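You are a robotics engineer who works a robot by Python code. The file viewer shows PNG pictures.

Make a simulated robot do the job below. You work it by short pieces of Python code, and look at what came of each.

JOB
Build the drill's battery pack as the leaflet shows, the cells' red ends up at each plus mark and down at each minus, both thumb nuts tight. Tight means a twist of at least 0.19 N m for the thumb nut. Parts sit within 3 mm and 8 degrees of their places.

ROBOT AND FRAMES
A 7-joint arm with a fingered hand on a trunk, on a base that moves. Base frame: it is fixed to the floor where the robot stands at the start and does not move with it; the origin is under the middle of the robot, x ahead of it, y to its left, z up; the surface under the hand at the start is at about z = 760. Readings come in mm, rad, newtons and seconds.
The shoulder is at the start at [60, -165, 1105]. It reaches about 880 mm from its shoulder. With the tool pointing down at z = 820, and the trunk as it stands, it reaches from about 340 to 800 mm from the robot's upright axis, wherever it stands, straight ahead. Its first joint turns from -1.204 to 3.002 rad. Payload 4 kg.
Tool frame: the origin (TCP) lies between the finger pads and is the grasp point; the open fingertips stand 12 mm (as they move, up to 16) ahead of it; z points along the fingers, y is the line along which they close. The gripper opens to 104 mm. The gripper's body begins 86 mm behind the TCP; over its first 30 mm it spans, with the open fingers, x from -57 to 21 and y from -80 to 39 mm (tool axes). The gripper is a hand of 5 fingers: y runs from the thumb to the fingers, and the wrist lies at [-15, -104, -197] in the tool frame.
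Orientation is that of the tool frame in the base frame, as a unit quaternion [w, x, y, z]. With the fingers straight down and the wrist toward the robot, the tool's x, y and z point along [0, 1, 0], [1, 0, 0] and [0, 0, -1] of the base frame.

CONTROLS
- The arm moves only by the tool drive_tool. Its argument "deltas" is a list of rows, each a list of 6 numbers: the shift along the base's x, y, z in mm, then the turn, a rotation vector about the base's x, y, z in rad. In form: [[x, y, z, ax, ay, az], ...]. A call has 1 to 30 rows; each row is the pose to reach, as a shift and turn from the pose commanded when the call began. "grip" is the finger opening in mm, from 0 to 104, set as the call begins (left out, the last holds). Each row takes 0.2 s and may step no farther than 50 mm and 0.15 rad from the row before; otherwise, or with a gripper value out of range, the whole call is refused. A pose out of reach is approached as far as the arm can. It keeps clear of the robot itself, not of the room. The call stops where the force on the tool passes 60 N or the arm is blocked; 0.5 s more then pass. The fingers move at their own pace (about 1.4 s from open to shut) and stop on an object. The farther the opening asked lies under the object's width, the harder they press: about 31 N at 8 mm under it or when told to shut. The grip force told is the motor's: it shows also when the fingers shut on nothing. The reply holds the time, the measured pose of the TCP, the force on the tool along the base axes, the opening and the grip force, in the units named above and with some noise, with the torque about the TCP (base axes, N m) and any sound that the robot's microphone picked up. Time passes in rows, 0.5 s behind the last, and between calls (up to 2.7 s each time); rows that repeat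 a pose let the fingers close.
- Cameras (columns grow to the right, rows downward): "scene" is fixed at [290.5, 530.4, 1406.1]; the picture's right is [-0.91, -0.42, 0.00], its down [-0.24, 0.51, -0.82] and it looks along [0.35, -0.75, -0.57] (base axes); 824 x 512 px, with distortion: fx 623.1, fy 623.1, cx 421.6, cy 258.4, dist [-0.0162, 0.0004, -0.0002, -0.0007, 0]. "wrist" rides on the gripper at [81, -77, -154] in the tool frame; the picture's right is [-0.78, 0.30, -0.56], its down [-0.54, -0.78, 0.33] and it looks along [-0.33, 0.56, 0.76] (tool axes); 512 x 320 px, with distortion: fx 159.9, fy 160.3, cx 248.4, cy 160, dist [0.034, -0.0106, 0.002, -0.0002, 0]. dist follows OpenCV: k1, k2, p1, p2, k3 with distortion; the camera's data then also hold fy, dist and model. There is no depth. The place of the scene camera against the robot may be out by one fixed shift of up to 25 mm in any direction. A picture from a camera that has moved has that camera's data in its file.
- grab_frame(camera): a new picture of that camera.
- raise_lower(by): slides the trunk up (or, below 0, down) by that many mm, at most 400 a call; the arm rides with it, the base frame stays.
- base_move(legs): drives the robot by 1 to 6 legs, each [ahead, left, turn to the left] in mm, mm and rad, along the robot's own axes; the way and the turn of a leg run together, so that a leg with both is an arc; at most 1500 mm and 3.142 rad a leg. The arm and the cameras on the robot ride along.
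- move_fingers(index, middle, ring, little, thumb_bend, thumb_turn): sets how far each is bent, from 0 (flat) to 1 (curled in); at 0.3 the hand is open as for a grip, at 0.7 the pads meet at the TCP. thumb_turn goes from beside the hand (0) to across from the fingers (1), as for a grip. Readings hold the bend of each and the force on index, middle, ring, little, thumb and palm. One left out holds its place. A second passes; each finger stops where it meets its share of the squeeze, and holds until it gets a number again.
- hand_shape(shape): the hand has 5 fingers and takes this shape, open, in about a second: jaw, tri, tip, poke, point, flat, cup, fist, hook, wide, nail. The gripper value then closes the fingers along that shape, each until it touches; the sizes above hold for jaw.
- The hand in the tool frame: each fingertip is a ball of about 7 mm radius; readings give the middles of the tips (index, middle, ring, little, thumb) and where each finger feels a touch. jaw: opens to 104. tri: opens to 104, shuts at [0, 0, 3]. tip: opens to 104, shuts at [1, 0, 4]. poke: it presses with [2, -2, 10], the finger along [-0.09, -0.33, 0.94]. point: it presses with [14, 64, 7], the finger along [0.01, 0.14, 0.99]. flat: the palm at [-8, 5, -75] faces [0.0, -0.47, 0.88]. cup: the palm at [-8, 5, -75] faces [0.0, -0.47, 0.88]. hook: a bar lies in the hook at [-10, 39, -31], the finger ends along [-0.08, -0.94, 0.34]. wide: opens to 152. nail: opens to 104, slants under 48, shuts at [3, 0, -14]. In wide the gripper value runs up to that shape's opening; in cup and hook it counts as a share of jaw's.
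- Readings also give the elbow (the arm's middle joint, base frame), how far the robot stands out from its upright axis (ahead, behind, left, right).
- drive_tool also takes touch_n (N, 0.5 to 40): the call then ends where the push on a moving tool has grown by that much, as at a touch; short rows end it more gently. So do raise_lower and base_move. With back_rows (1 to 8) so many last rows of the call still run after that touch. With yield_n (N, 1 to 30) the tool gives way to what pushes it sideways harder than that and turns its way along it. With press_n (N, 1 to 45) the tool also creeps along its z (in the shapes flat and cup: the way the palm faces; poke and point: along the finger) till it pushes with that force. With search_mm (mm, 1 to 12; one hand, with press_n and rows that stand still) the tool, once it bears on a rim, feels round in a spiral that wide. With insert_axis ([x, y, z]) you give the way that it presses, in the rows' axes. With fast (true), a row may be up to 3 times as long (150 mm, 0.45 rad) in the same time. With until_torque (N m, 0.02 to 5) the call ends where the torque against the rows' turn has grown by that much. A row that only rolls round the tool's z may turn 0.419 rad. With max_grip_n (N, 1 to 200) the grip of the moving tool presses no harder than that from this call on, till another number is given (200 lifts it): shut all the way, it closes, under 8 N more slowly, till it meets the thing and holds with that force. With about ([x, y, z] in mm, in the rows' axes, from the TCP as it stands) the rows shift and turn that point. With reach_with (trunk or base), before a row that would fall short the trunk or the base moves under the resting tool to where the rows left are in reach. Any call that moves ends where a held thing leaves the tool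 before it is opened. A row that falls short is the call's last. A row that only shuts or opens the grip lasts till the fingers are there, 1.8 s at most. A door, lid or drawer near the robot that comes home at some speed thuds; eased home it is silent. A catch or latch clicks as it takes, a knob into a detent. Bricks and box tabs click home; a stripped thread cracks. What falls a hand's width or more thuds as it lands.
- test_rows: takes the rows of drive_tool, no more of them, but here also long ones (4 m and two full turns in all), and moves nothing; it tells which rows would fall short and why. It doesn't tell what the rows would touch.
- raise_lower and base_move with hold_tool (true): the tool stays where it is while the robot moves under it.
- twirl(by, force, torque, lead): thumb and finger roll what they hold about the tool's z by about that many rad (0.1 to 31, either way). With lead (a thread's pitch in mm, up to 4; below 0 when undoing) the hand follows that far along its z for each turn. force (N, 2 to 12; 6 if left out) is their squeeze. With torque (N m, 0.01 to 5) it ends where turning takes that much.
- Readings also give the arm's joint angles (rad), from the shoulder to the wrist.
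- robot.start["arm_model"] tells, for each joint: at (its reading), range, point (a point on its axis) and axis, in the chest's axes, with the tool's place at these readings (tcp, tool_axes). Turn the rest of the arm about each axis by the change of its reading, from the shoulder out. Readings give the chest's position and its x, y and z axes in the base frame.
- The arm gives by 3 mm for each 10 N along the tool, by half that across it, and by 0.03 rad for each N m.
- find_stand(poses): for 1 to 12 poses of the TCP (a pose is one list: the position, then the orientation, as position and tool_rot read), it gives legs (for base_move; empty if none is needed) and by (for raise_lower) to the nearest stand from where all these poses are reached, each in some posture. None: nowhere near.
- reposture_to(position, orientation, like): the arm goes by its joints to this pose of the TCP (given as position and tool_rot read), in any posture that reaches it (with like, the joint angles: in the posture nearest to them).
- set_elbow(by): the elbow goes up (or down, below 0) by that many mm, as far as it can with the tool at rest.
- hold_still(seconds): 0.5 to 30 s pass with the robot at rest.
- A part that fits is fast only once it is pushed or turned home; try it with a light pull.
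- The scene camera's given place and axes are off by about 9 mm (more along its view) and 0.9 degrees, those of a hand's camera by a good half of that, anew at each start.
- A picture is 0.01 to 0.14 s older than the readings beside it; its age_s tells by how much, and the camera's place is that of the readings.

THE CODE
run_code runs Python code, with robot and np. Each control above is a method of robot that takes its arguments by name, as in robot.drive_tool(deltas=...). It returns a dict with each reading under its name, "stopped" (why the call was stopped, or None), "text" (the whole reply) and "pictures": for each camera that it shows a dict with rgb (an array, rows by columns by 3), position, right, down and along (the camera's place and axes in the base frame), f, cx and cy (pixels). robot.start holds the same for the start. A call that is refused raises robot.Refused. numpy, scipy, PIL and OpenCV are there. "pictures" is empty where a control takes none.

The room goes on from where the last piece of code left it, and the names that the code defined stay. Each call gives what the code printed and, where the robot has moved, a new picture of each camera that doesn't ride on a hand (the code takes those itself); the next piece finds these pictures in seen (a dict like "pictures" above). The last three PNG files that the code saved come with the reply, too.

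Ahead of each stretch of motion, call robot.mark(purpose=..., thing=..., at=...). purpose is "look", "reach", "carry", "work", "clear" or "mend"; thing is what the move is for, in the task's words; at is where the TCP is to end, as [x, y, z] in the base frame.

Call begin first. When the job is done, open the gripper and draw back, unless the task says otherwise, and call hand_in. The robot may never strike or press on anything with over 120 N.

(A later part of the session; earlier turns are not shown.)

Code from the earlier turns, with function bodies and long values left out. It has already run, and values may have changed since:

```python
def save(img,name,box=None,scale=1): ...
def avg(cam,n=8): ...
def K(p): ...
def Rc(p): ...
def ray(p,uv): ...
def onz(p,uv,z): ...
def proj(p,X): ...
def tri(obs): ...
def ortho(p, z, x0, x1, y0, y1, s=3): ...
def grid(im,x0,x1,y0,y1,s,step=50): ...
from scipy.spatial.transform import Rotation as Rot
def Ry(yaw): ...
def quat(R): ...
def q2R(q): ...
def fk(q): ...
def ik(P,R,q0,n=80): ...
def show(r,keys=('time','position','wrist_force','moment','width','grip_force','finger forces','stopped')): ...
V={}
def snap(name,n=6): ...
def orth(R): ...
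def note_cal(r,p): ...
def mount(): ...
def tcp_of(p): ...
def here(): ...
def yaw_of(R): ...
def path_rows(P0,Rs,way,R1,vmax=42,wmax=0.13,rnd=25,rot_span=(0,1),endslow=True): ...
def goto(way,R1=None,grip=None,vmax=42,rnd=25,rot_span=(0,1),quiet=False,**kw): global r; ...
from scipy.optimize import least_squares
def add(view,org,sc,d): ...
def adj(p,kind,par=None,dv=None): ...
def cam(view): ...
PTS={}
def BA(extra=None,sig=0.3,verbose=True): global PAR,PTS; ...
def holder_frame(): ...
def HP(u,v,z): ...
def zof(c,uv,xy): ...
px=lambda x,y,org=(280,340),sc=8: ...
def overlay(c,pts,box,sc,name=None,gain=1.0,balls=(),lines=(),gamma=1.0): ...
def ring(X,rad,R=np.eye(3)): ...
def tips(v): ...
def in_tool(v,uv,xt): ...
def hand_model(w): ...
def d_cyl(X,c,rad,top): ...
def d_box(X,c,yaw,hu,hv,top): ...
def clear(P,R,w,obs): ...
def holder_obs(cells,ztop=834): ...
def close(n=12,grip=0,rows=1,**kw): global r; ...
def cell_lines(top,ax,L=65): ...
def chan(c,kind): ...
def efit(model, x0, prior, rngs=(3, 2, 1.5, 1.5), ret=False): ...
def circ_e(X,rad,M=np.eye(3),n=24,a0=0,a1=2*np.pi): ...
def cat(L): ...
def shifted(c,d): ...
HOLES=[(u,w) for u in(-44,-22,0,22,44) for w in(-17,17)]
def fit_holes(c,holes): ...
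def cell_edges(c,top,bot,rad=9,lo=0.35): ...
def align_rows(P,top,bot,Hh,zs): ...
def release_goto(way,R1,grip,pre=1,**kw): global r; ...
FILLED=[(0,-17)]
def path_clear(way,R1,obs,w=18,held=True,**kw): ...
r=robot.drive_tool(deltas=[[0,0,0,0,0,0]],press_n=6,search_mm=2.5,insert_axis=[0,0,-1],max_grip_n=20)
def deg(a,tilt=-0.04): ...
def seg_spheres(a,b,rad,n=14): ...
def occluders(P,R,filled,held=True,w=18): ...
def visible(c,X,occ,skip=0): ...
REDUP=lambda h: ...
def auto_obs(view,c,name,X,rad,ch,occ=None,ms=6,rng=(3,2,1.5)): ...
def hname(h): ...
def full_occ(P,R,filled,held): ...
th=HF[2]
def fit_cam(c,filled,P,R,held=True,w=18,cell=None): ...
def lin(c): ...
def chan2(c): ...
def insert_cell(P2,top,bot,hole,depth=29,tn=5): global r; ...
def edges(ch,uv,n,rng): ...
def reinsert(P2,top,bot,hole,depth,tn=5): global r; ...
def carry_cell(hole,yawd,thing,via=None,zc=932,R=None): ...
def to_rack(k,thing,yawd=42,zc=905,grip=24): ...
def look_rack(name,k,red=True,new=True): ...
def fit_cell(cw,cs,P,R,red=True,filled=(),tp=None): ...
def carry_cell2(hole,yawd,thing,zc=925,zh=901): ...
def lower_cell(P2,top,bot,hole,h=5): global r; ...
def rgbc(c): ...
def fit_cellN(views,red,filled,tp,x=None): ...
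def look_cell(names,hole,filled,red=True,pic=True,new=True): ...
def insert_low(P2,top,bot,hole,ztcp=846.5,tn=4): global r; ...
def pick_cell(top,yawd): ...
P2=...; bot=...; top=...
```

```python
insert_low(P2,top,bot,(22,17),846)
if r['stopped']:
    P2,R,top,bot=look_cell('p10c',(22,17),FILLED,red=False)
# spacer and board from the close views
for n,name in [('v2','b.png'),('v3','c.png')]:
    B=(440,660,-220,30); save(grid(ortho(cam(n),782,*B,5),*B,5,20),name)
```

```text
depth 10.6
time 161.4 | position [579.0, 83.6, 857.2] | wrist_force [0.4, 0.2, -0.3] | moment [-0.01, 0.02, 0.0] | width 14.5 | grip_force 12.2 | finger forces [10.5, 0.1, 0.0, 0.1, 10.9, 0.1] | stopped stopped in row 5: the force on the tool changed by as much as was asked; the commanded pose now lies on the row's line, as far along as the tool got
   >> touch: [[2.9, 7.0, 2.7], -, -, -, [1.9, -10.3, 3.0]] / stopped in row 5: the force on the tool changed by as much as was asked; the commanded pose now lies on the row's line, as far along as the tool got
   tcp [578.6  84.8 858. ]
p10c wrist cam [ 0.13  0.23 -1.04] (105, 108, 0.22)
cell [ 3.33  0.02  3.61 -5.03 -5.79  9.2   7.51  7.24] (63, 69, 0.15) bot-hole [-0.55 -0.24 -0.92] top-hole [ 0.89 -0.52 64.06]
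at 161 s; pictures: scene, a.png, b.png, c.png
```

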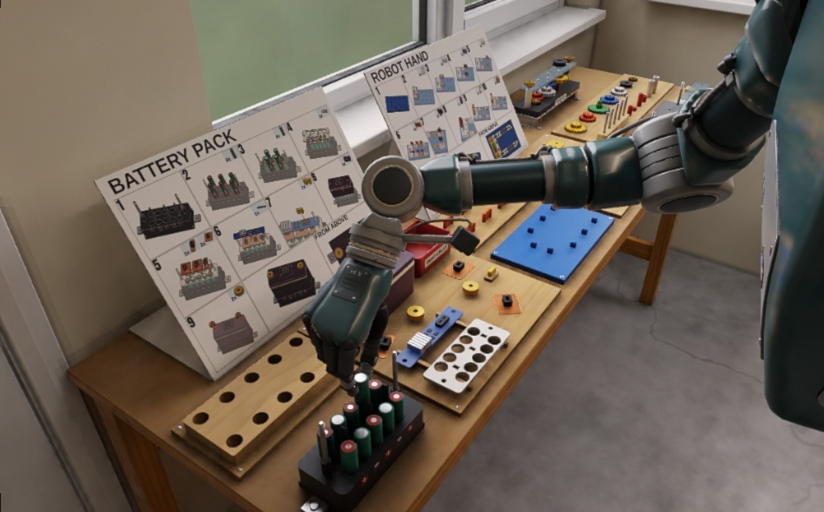

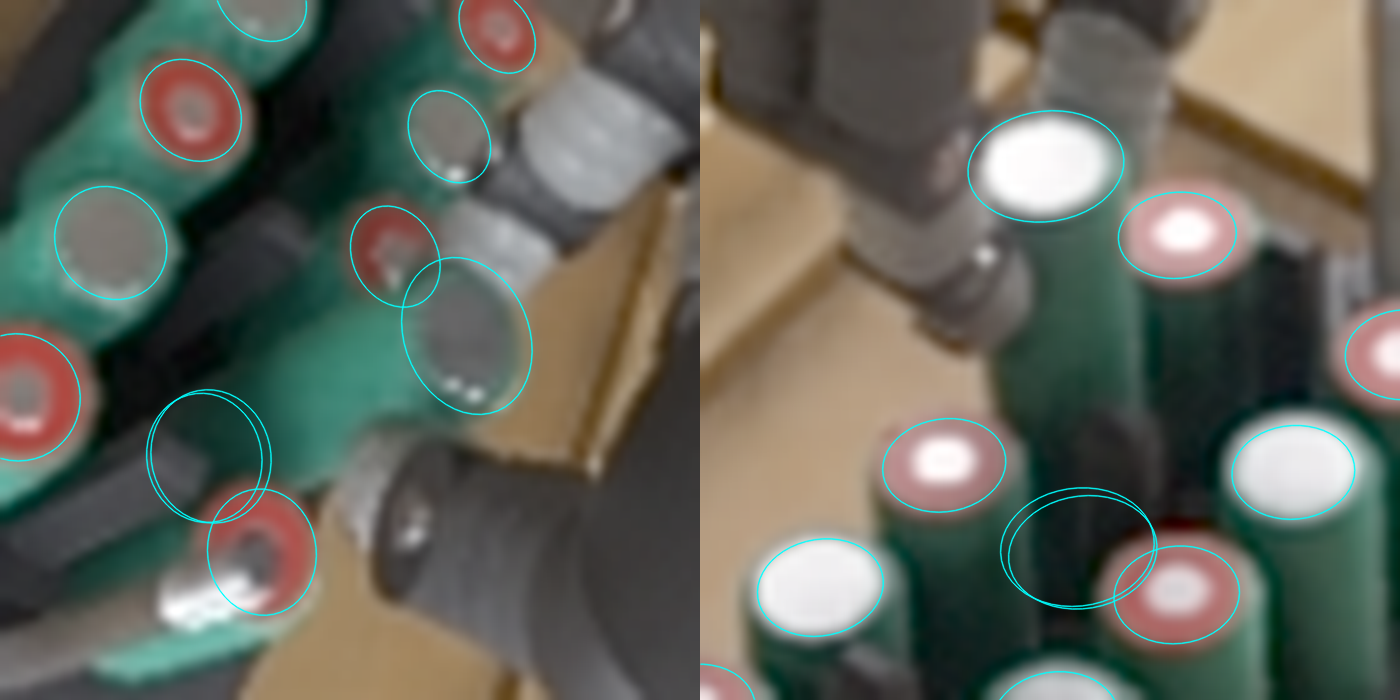

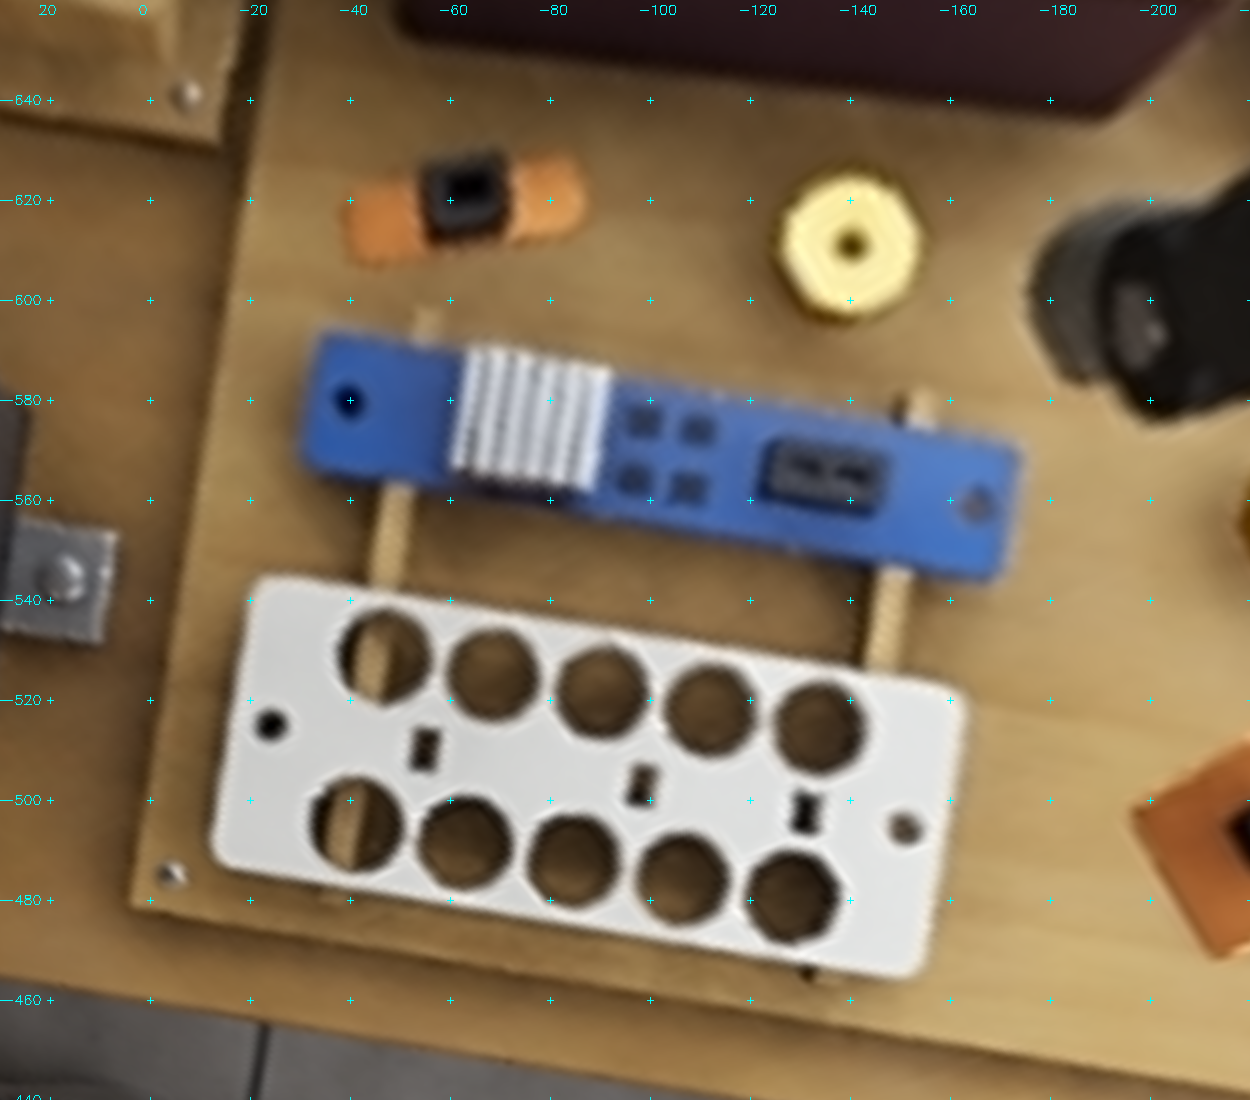

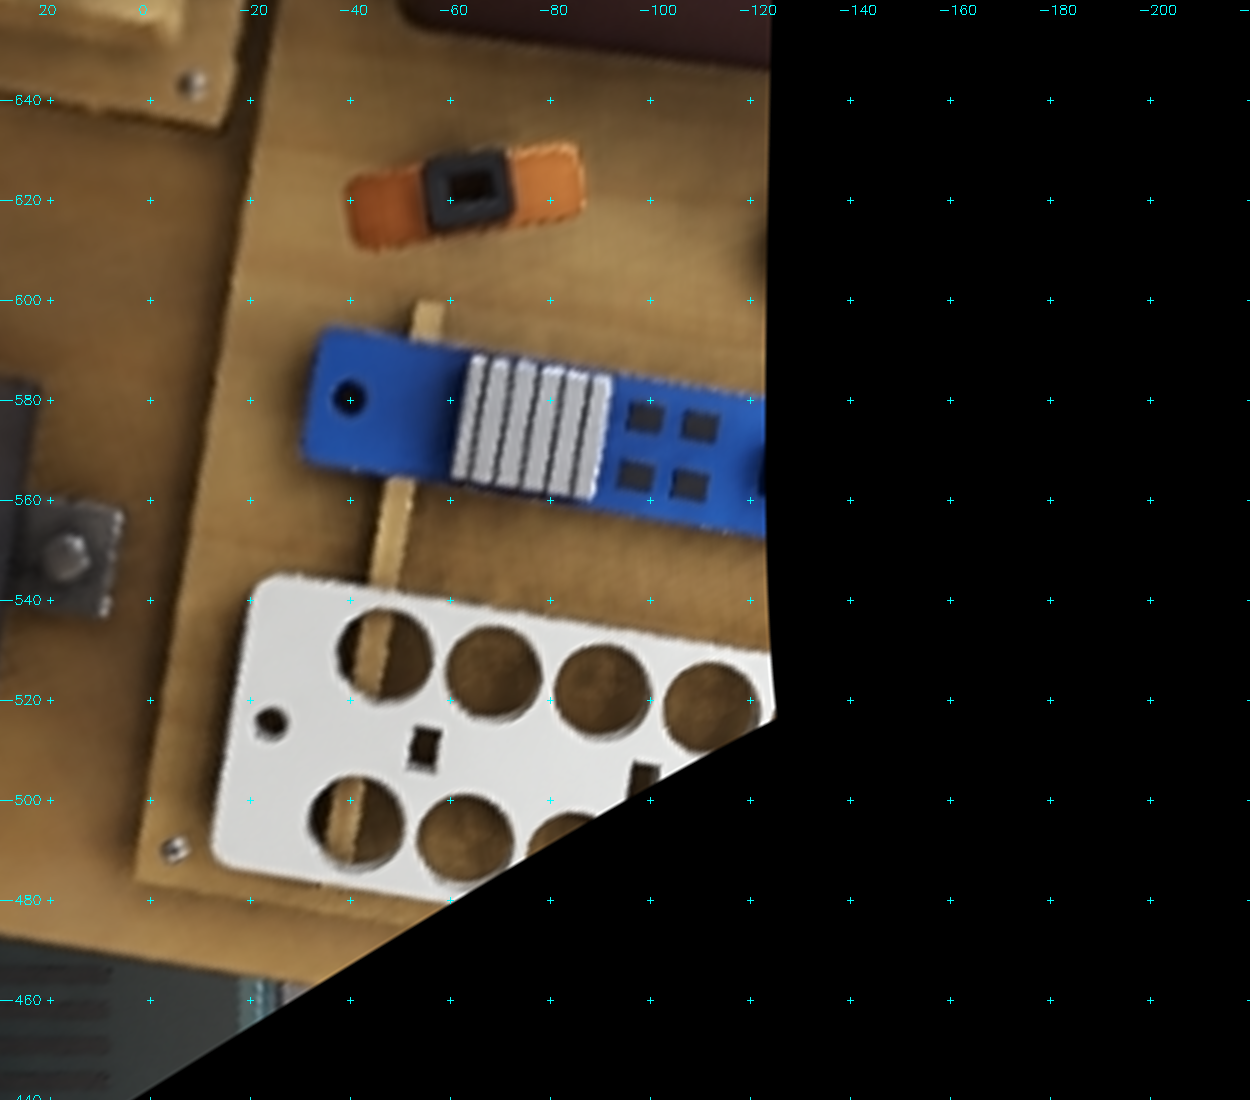

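```python
r=robot.drive_tool(deltas=[[0.4,0.2,0,0,0,0],[0.4,0.2,-2,0,0,0],[0.4,0.2,-5,0,0,0],[0.4,0.2,-8,0,0,0],[0.4,0.2,-10.8,0,0,0]],touch_n=4); show(r); print(here()[0])
```

```text
time 162.9 | position [580.1, 83.5, 848.1] | wrist_force [0.3, -0.9, 3.4] | moment [-0.12, 0.01, 0.04] | width 14.5 | grip_force 12.4 | finger forces [10.9, 0.0, 0.0, 0.0, 14.9, 0.1] | stopped None
   >> touch: [[3.0, 7.3, 3.1], -, -, -, [2.5, -12.5, 4.7]]
[579.38397986  86.31862789 848.01941868]
at 163 s; pictures: scene
```

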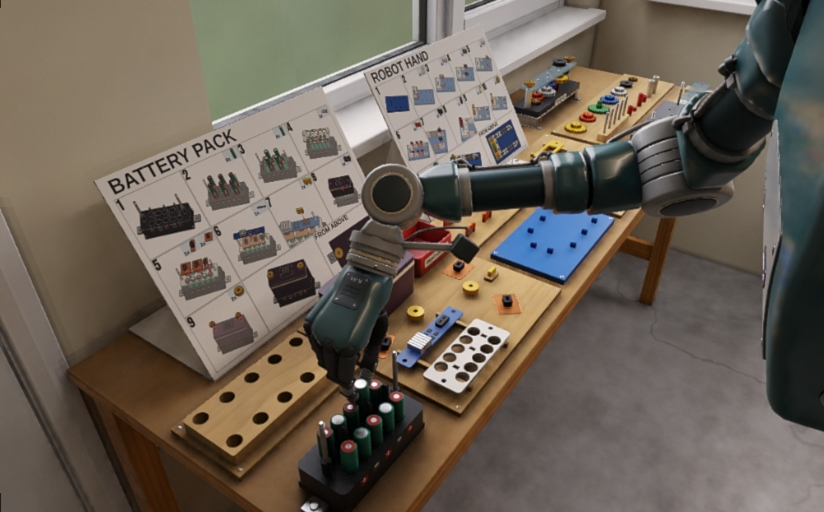

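```python
FILLED.append((22,17))
def frame_from(names,L):
    Q=np.array([PTS[k] for k in names]); L=np.array(L,float)
    def f(x):
        u=np.array([np.sin(x[2]),-np.cos(x[2])]); v=np.array([np.cos(x[2]),np.sin(x[2])])
        return (x[:2]+L[:,:1]*u+L[:,1:]*v-Q[:,:2]).ravel()
    o=least_squares(f,np.r_[Q[:,:2].mean(0),-0.15]); return o.x,Q[:,2].mean(),np.abs(o.fun).max()
nm=[k for k in PTS if k[:2] in('sn','sf')]
SF,SZ,e=frame_from(nm,[[(int(k[2])-3)*22,-17 if k[1]=='n' else 17] for k in nm]); print(SF,SZ,e)
A=np.array([SF[0],SF[1],835.])
robot.mark(purpose='reach',thing='white spacer plate',at=[SF[0],SF[1],783.])
P0,Rs=here()
rows=path_rows(P0+[0,0,2],Rs,[[P0[0],P0[1],912],[545,-10,912],[A[0],A[1],880],A],Ry(SF[2]),rnd=25,rot_span=(0.22,0.97),wmax=0.14); rows[:,2]+=2
r=robot.drive_tool(deltas=[[0,0,1.5,0,0,0],[0,0,2,0,0,0]]+rows.tolist(),grip=24); show(r)
r=robot.hand_shape(shape='tri'); show(r); print(r['fingertips'])
v=snap('s0'); print(here())
cs=adj(v['s'],'s'); cw=adj(v['w'],'w')
overlay(cs,[],(310,370,430,470),8,'b.png',lines=[ring(HP(*h,833.5),9) for h in FILLED],gamma=0.7)
overlay(cw,[PTS[k] for k in nm],(100,100,360,300),5,'a.png',balls=[(t,7) for t in tips(v)],gamma=0.7)
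```

```text
[504.62367849 -87.49518312  -0.16616302] 781.8723030101637 0.10909175412771788
time 168.2 | position [502.5, -89.2, 832.9] | wrist_force [0.2, -0.7, 0.4] | moment [0.0, 0.02, 0.0] | width 24.9 | grip_force 0.0 | finger forces [0.1, 0.0, 0.0, 0.0, 0.1, 0.1] | stopped None
time 169.1 | position [505.5, -89.3, 831.4] | wrist_force [-0.1, 0.7, 0.3] | moment [-0.03, -0.01, 0.0] | width 96.8 | grip_force 0.0 | finger forces [0.0, 0.1, 0.0, 0.0, 0.1, 0.1] | stopped None
[[7.9, 57.6, 3.3], [-8.8, 55.5, 3.9], [-24.7, -7.1, -55.9], [-35.8, -8.5, -62.2], [-0.5, -59.1, 1.9]]
(array([505.33445914, -86.38587152, 833.07589508]), array([[ 0.16262693,  0.98668296, -0.00303472],
       [ 0.98668203, -0.1626356 , -0.00286809],
       [-0.00332345, -0.00252788, -0.99999128]]))
at 176 s; pictures: scene, b.png, a.png
```

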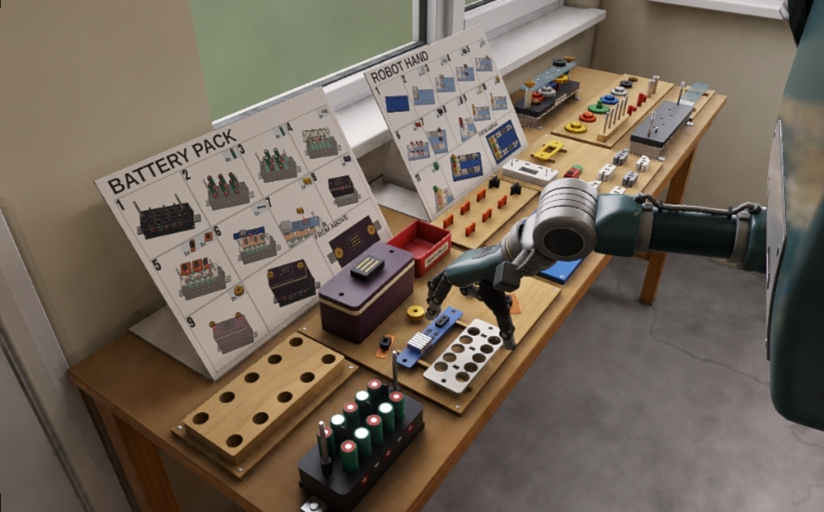

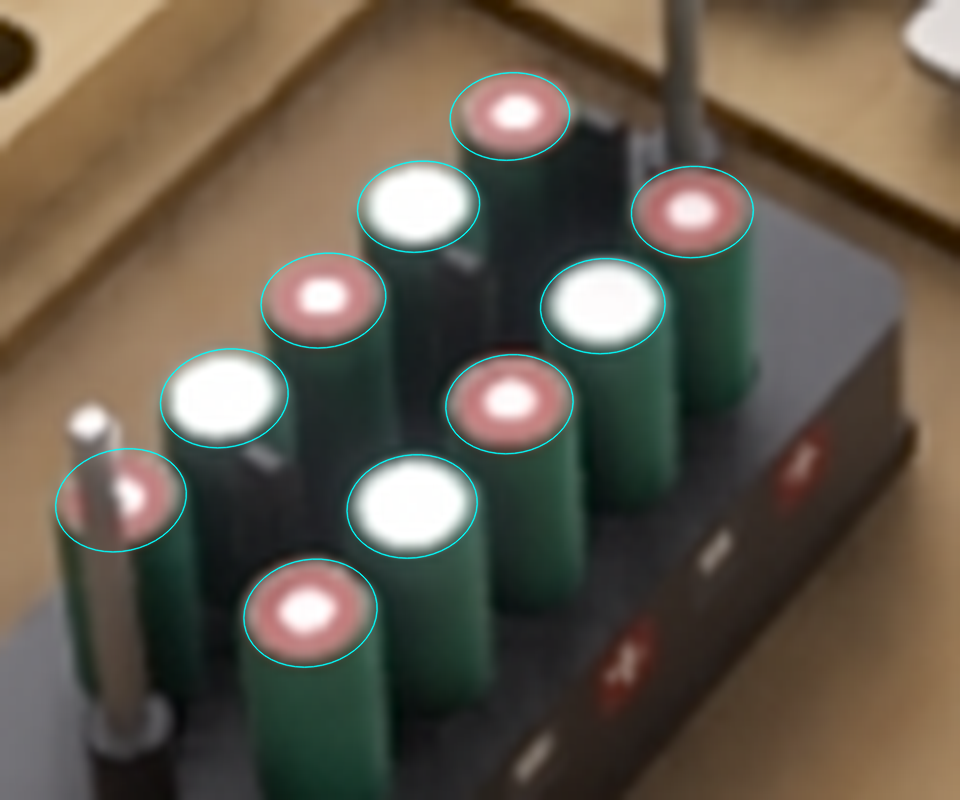

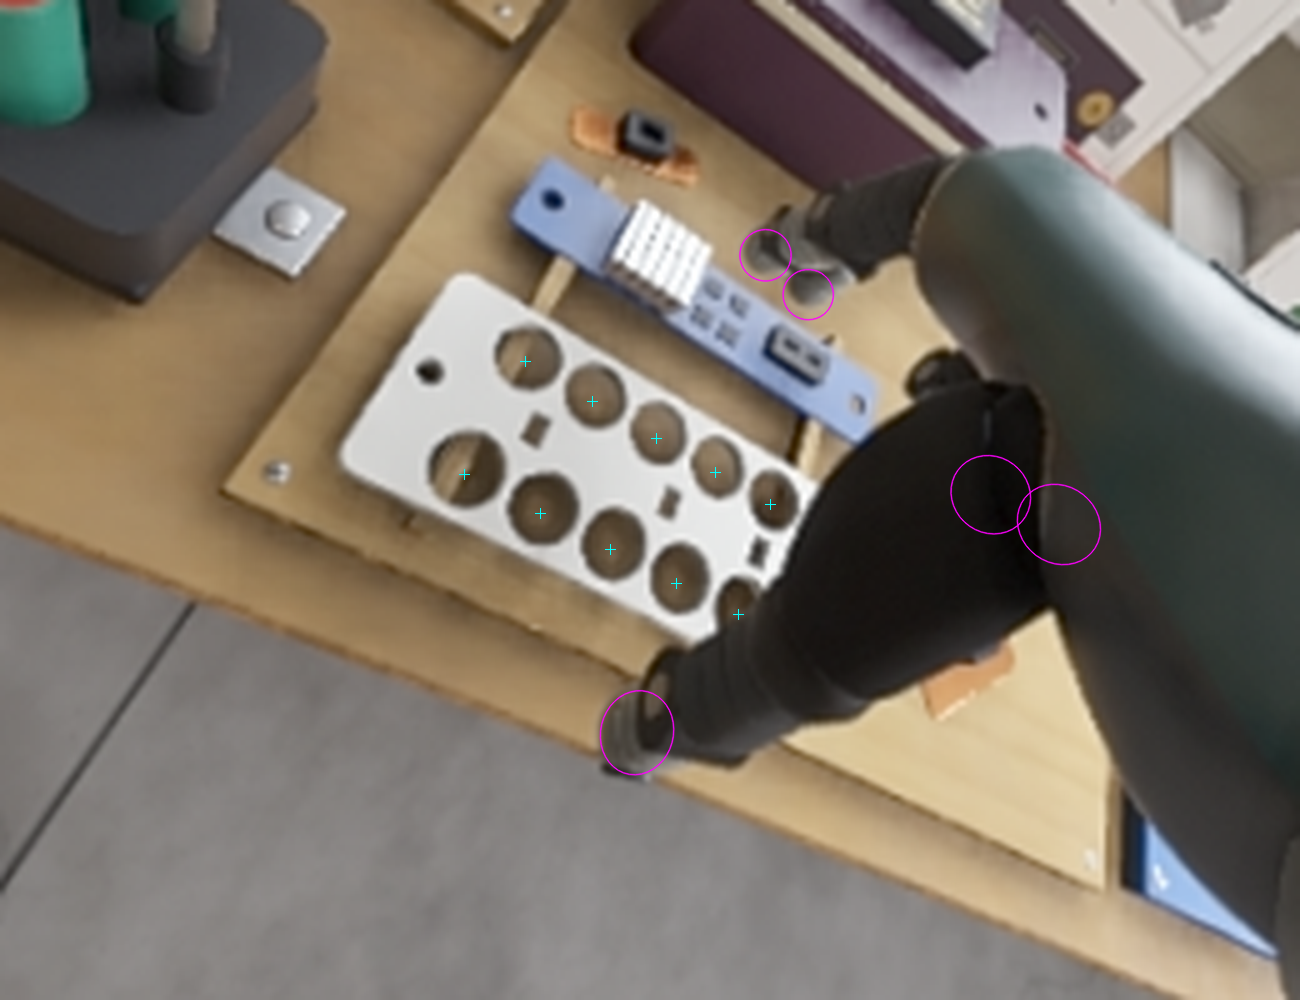

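```python
def FP(F,u,v,z): return np.array([F[0]+u*np.sin(F[2])+v*np.cos(F[2]),F[1]-u*np.cos(F[2])+v*np.sin(F[2]),z])
def hand_occ(P,R,tp,extra=True):
    tp=np.array(tp); L=[]
    ch=[[tp[0],(tp[0][0]+1,tp[0][1]*0.6+20,-9),(tp[0][0]+3,tp[0][1]*0.2+34,-33),(6,30,-76)],[tp[4],(0,tp[4][1]*0.75-14,-16),(0,-31+tp[4][1]*0.3,-46),(0,-25,-84)]]
    rr=[[7,7.5,8.5,11],[8,9,13,19]]
    for i,x in ((1,-11),(2,-27),(3,-43)):
        if tp[i][2]>-30: ch.append([tp[i],(tp[i][0],tp[i][1]*0.6+20,tp[i][2]-13),(x,tp[i][1]*0.2+34,-33),(x,28,-76)])
        else: ch.append([tp[i],(x,3,tp[i][2]+22),(x,28,-28+(x+11)*0.5),(x,28,-76)])
        rr.append([7,7.5,8.5,10])
    for c_,r_ in zip(ch,rr):
        for j in range(3):
            t=np.linspace(0,1,8)[:,None]; L.append((np.array(c_[j])*(1-t)+np.array(c_[j+1])*t,r_[j]*(1-t[:,0])+r_[j+1]*t[:,0]+1.5))
    L.append((np.array([[0,10,-95],[-25,10,-100],[-5,-25,-110],[-10,-50,-135],[-15,-75,-160],[-15,-104,-197]]),np.array([27,30,30,34,40,48])))
    C,Rr=cat(L); return P+C@R.T,Rr
def cam_occ(P,R): return P+np.array([[95,-95,-180],[60,-90,-170],[30,-90,-170]])@R.T,np.array([30,12,12])
def spacer_edges(c,O,M,rad=9.75):
    # O centre of the top face, M columns u,v,up ; rim arcs on the camera's side, where the top face hides the wall
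    L=[]
    for u,w in HOLES:
        X=O+M@[u,w,0]; d=M.T@(c['position']-X); a=np.arctan2(d[1],d[0]); L.append(circ_e(X,rad,M,28,a-np.pi,a+np.pi))
    return cat(L)
def Mof(yaw): return np.array([[np.sin(yaw),-np.cos(yaw),0],[np.cos(yaw),np.sin(yaw),0],[0,0,1.]]).T
def cam_on_spacer(v):
    cw=adj(v['w'],'w'); P,R=tcp_of(v['w']); O=np.array([SF[0],SF[1],SZ]); M=Mof(SF[2]); occ=hand_occ(P,R,v['r']['fingertips'])
    m_=visible(cw,spacer_edges(cw,O,M)[0],occ); ch=-chan(cw,'white')
    x,i=efit(lambda x:[(shifted(cw,x[:3]),ch,*[e[m_] for e in spacer_edges(cw,O,M,x[3])],12)],[0,0,0,9.5],np.array([2,2,1.5,.3]),(2.5,1.5,1.2))
    print('cam on spacer',np.round(x,2),i); return x[:3]
dw=cam_on_spacer(V['s0'])
R=Ry(SF[2]); G=np.array([SF[0],SF[1],783.3])-R@[-0.4,0.8,0]
goto([G-dw+[0,0,25],G-dw],R,grip=66,vmax=14,rnd=8); print(r['fingertips'])
v=snap('s1'); dw=cam_on_spacer(v); P,R=tcp_of(v['w']); print('tips in spacer frame',np.round((tips(v)+dw-[SF[0],SF[1],SZ])@Mof(SF[2]),1)[[0,1,4]])
cs=adj(v['s'],'s'); cw=adj(v['w'],'w'); T=tips(v)[[0,1,4]]
save(np.hstack([overlay(cw,[],(170,130,310,270),5,balls=[(t,7) for t in T],gamma=0.7),overlay(cs,[],(400,280,540,420),5,balls=[(t+dw,7) for t in T],gamma=0.7)]),'a.png')
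```

```text
cam on spacer [-1.28  0.07 -1.53  9.55] (263, 263, 0.08)
time 179.6 | position [504.8, -90.6, 785.2] | wrist_force [-0.1, -0.9, 0.1] | moment [0.0, 0.01, 0.03] | width 66.9 | grip_force 0.0 | finger forces [0.0, 0.0, 0.0, 0.0, 0.1, 0.0] | stopped None
   tcp [504.6 -89.4 786.1] err [-0.6 -2.4  1.3] rot err [ 0.0029 -0.003  -0.0068] rows 5
[[7.4, 39.0, 4.3], [-9.5, 40.9, 3.9], [-25.3, -7.0, -54.8], [-35.8, -8.5, -62.2], [0.1, -39.2, 2.4]]
cam on spacer [-0.76  1.64 -1.44  9.7 ] (213, 213, 0.08)
tips in spacer frame [[ -6.7  38.3  -1.4]
 [ 10.2  40.1  -1. ]
 [  0.  -39.9   0.3]]
at 180 s; pictures: scene, a.png
```

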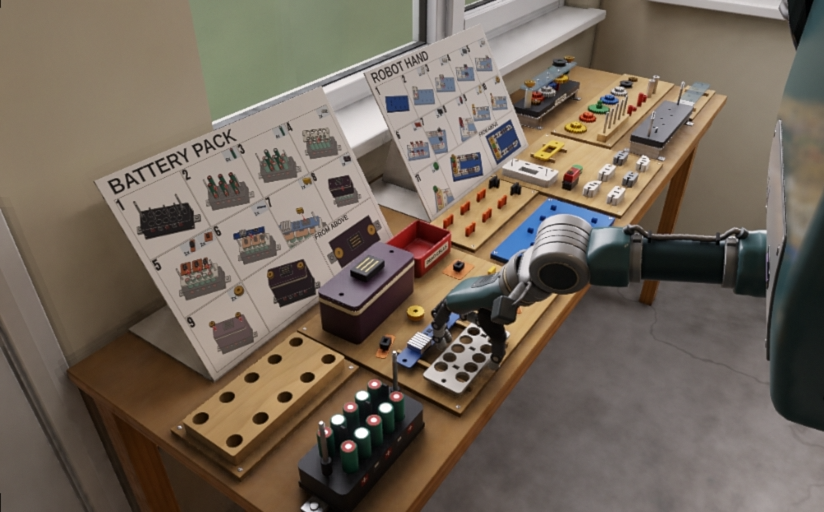

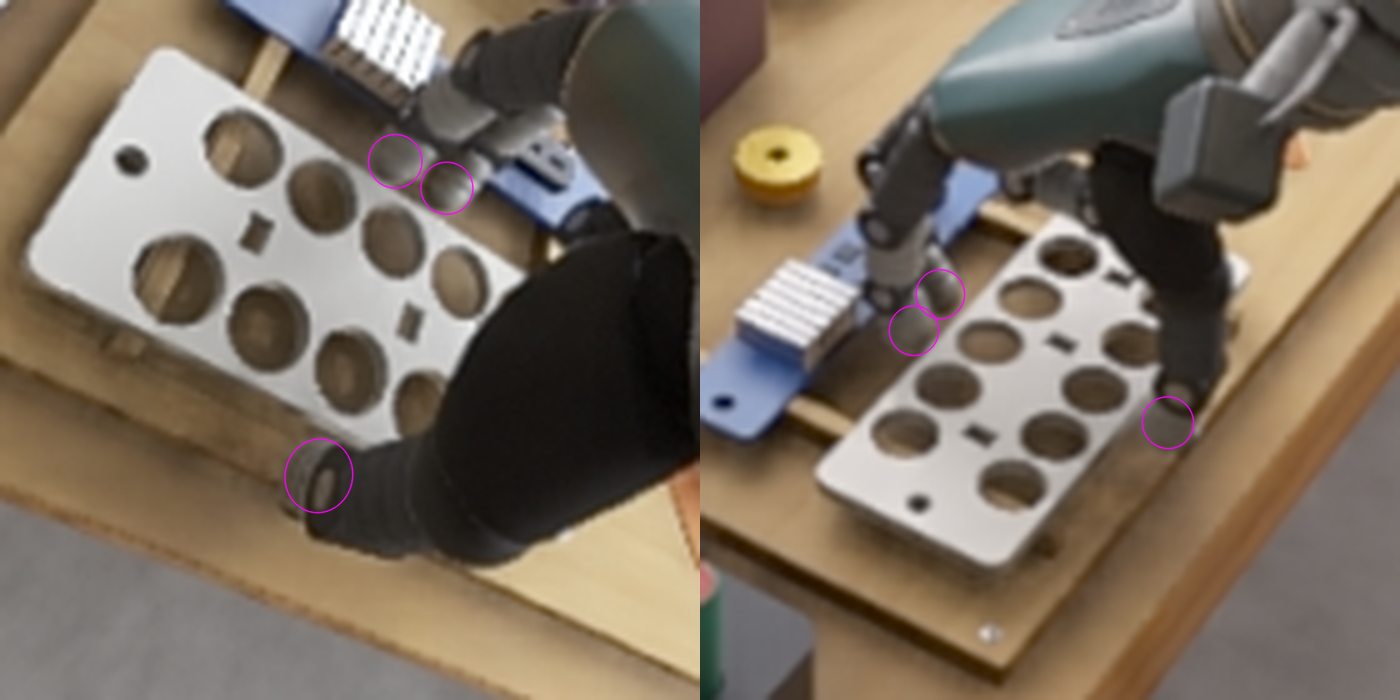

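```python
r=robot.drive_tool(deltas=[[0,0,-0.8,0,0,0]]*3,grip=40,max_grip_n=14); show(r); print(r['fingertips'])
def fit_spacer(views,O0,M0,prior=np.array([2,2,2,.05,.05,.05,.2]),rngs=(3,2,1.5,1.2)):
    # views: (cam,P,R,occ); pose given in the tool frame
    def pose(x,P,R): return P+R@(O0+x[:3]),R@Rot.from_rotvec(x[3:6]).as_matrix()@M0
    x0=np.r_[np.zeros(6),9.6]; it=[]
    for c,P,R,occ in views: it.append((c,P,R,-chan(c,'white'),visible(c,spacer_edges(c,*pose(x0,P,R))[0],occ)))
    x,i=efit(lambda x:[(c,ch,*[e[m_] for e in spacer_edges(c,*pose(x,P,R),x[6])],12) for c,P,R,ch,m_ in it if m_.any()],x0,prior,rngs)
    return O0+x[:3],Rot.from_rotvec(x[3:6]).as_matrix()@M0,x,i
v=snap('s2'); P,R=tcp_of(v['w']); cw=adj(v['w'],'w'); occ=hand_occ(P,R,r['fingertips'])
O0=R.T@(np.array([SF[0],SF[1],SZ])-P-dw); M0=R.T@Mof(SF[2])
Ot,Mt,x,i=fit_spacer([(cw,P,R,occ)],O0,M0); print(np.round(Ot,2),np.round(x,3),i); print(np.round(Mt,3))
cs=adj(v['s'],'s'); T=tips(v)[[0,1,4]]
save(np.hstack([overlay(cw,[],(170,130,310,270),5,balls=[(t,7) for t in T],gamma=0.7),overlay(cs,[],(400,280,540,420),5,balls=[(t+dw,7) for t in T],gamma=0.7)]),'a.png')
```

```text
time 181.2 | position [503.8, -90.4, 784.3] | wrist_force [0.0, 0.8, 0.8] | moment [-0.03, -0.03, 0.04] | width 52.5 | grip_force 13.6 | finger forces [7.1, 6.5, 0.1, 0.0, 13.4, 0.0] | stopped None
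   >> mean force: [0.22, -0.28, -0.09] / touch: [[8.6, 27.6, 4.2], [-9.4, 27.5, 4.1], -, -, [-0.3, -31.0, 3.1]]
[[8.2, 32.5, 3.8], [-9.1, 33.7, 4.8], [-25.1, -6.3, -64.1], [-36.4, -7.1, -69.3], [-0.3, -36.8, 2.6]]
[ 0.56 -0.66  1.27] [-0.058 -1.225  0.455 -0.001  0.007  0.002  9.675] (204, 207, 0.08)
[[-1.     0.003 -0.003]
 [ 0.003  1.     0.001]
 [ 0.003  0.001 -1.   ]]
at 181 s; pictures: scene, a.png
```

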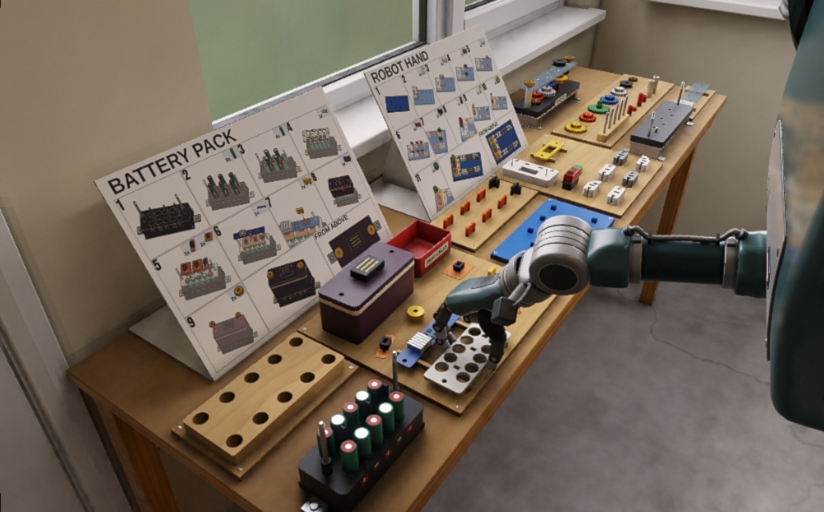

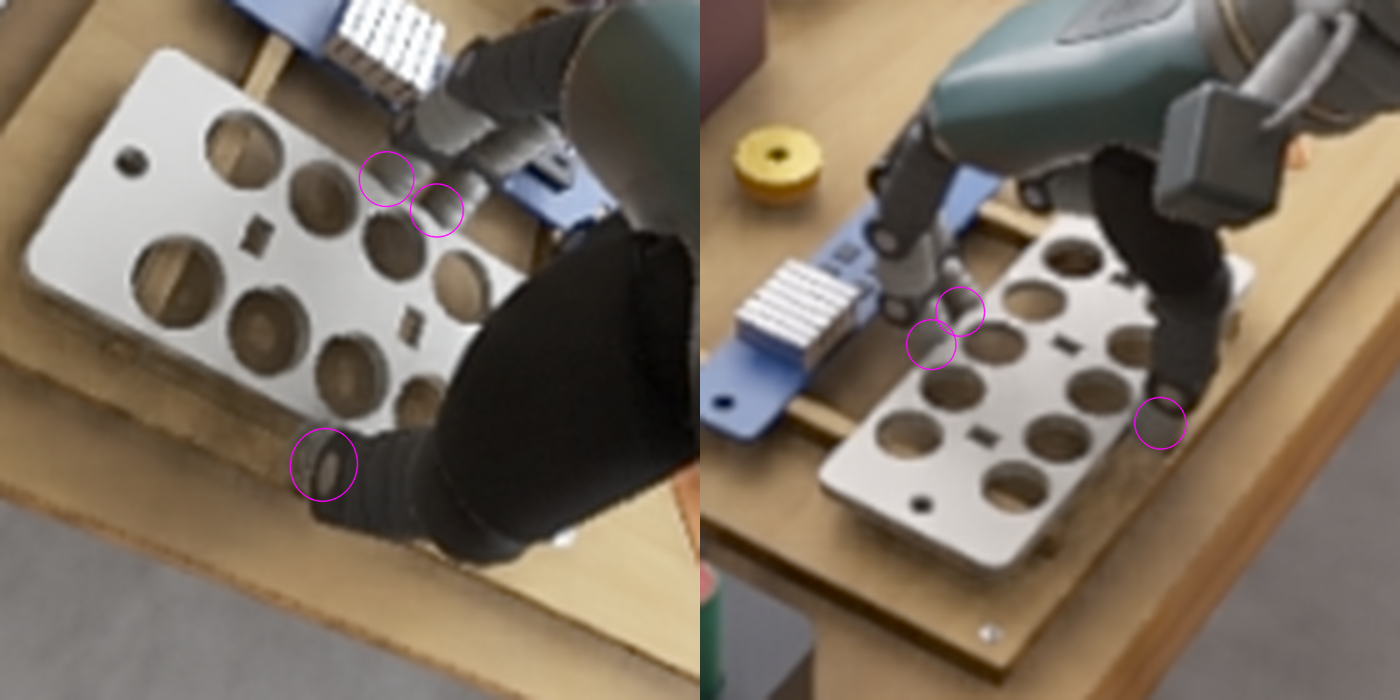

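```python
def pose_for(O,M,Ot,Mt):
    R=M@Mt.T; return O-R@Ot,R
Pt,Rt=pose_for(HP(0,0,879+4+6.5),Mof(th),Ot,Mt)
robot.mark(purpose='carry',thing='white spacer plate',at=[Pt[0],Pt[1],824.])
P0=here()[0]
goto([[P0[0],P0[1],908],[Pt[0],Pt[1],908],Pt],Rt,rnd=30,vmax=36); print(r['fingertips'])
v=snap('s3'); P,R=tcp_of(v['w']); cw=adj(v['w'],'w'); occ=hand_occ(P,R,r['fingertips'])
Ot,Mt,x,i=fit_spacer([(cw,P,R,occ)],Ot,Mt); print(np.round(Ot,2),np.round(x,3),i)
def spacer_lines(O,M): return [ring(O+M@[u,w,0],9.7,M) for u,w in HOLES]+[ring(O+M@[u,0,0],3.5,M) for u in(-64,64)]
Ls=spacer_lines(P+R@Ot,R@Mt)+[ring(HP(u,0,879),3) for u in(-64,64)]
cs=adj(v['s'],'s')
overlay(cw,[],(150,100,310,260),8,'a.png',lines=Ls,gamma=0.7); overlay(cs,[],(280,330,440,490),8,'b.png',lines=Ls,gamma=0.7)
```

```text
time 183.8 | position [550.6, 70.9, 909.3] | wrist_force [0.6, 0.3, -0.7] | moment [0.0, 0.0, 0.01] | width 39.8 | grip_force 0.1 | finger forces [0.1, 0.0, 0.0, 0.1, 0.0, 0.0] | stopped stopped in row 11: the held thing left the tool; the commanded pose is now the measured one
   >> stopped in row 11: the held thing left the tool; the commanded pose is now the measured one
   tcp [552.2  75.1 909.3] err [ -9.9 -34.1  18.5] rot err [0.0006 0.0041 0.0029] rows 12
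[[8.6, 27.0, 4.6], [-9.2, 26.4, 4.3], [-24.8, -7.1, -58.1], [-36.2, -7.4, -63.5], [-0.1, -28.2, 3.3]]
[0.2  0.64 4.31] [-0.365  1.296  3.035  0.125 -0.055 -0.025  9.93 ] (50, 181, 0.27)
at 184 s; pictures: scene, a.png, b.png
```

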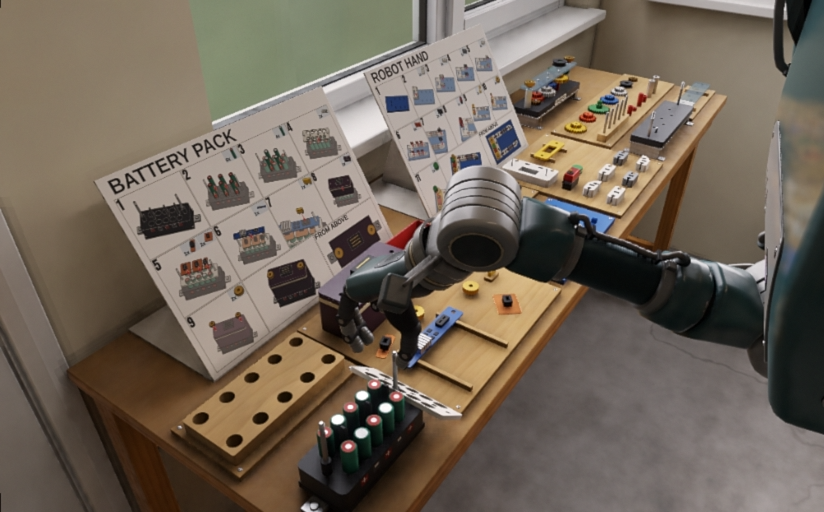

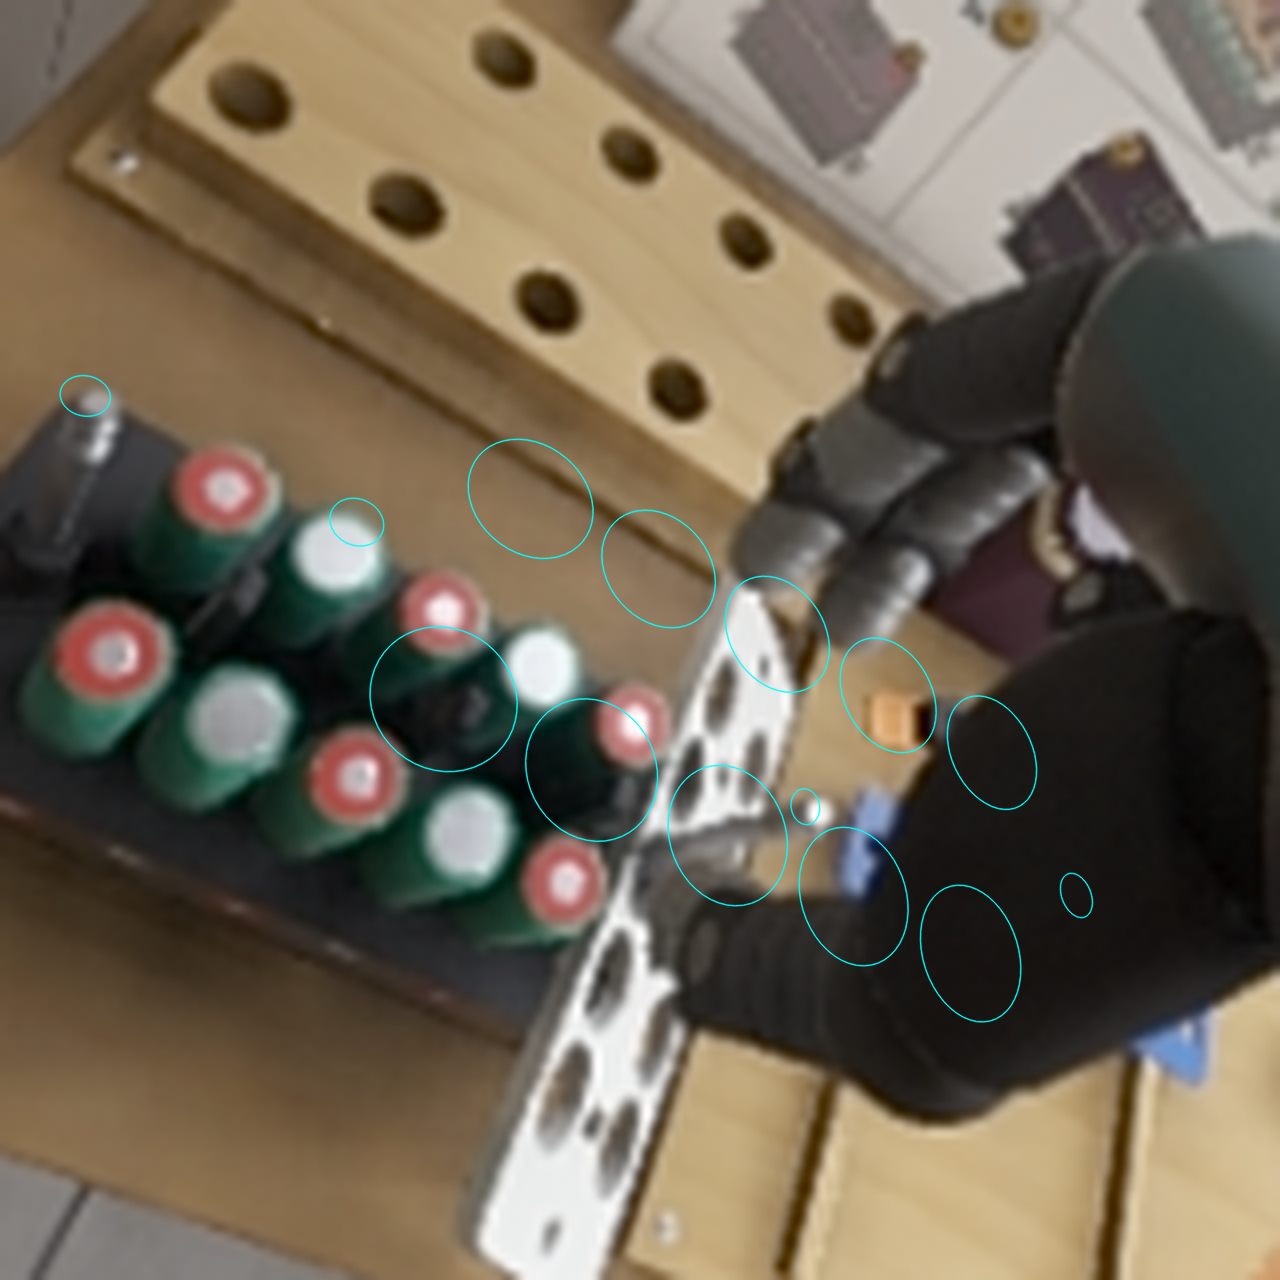

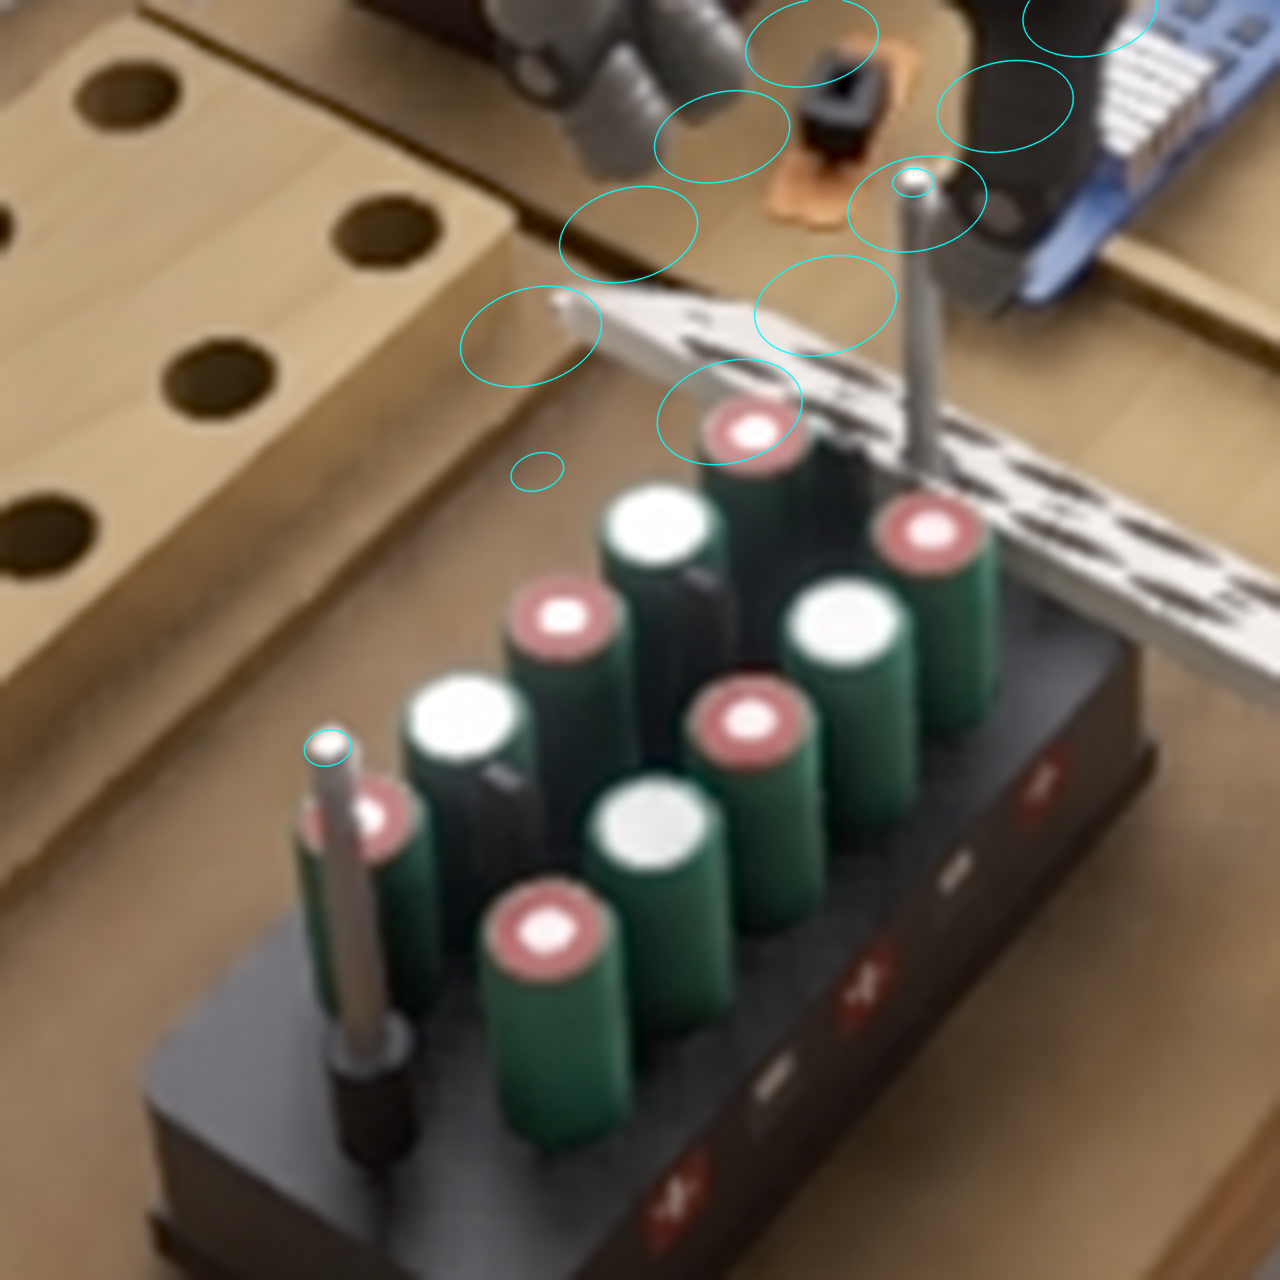

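```python
v=snap('s4'); P,R=tcp_of(v['w']); cw=adj(v['w'],'w'); cs=adj(v['s'],'s'); print(P)
overlay(cw,[],(190,150,290,290),9,'a.png',gamma=0.8); overlay(cs,[],(335,335,475,435),10,'b.png',gamma=0.8)
save(cw['rgb'],'c.png',None,3)
```

```text
[550.76457257  73.94583906 908.94746368]
at 184 s; pictures: a.png, b.png, c.png
```

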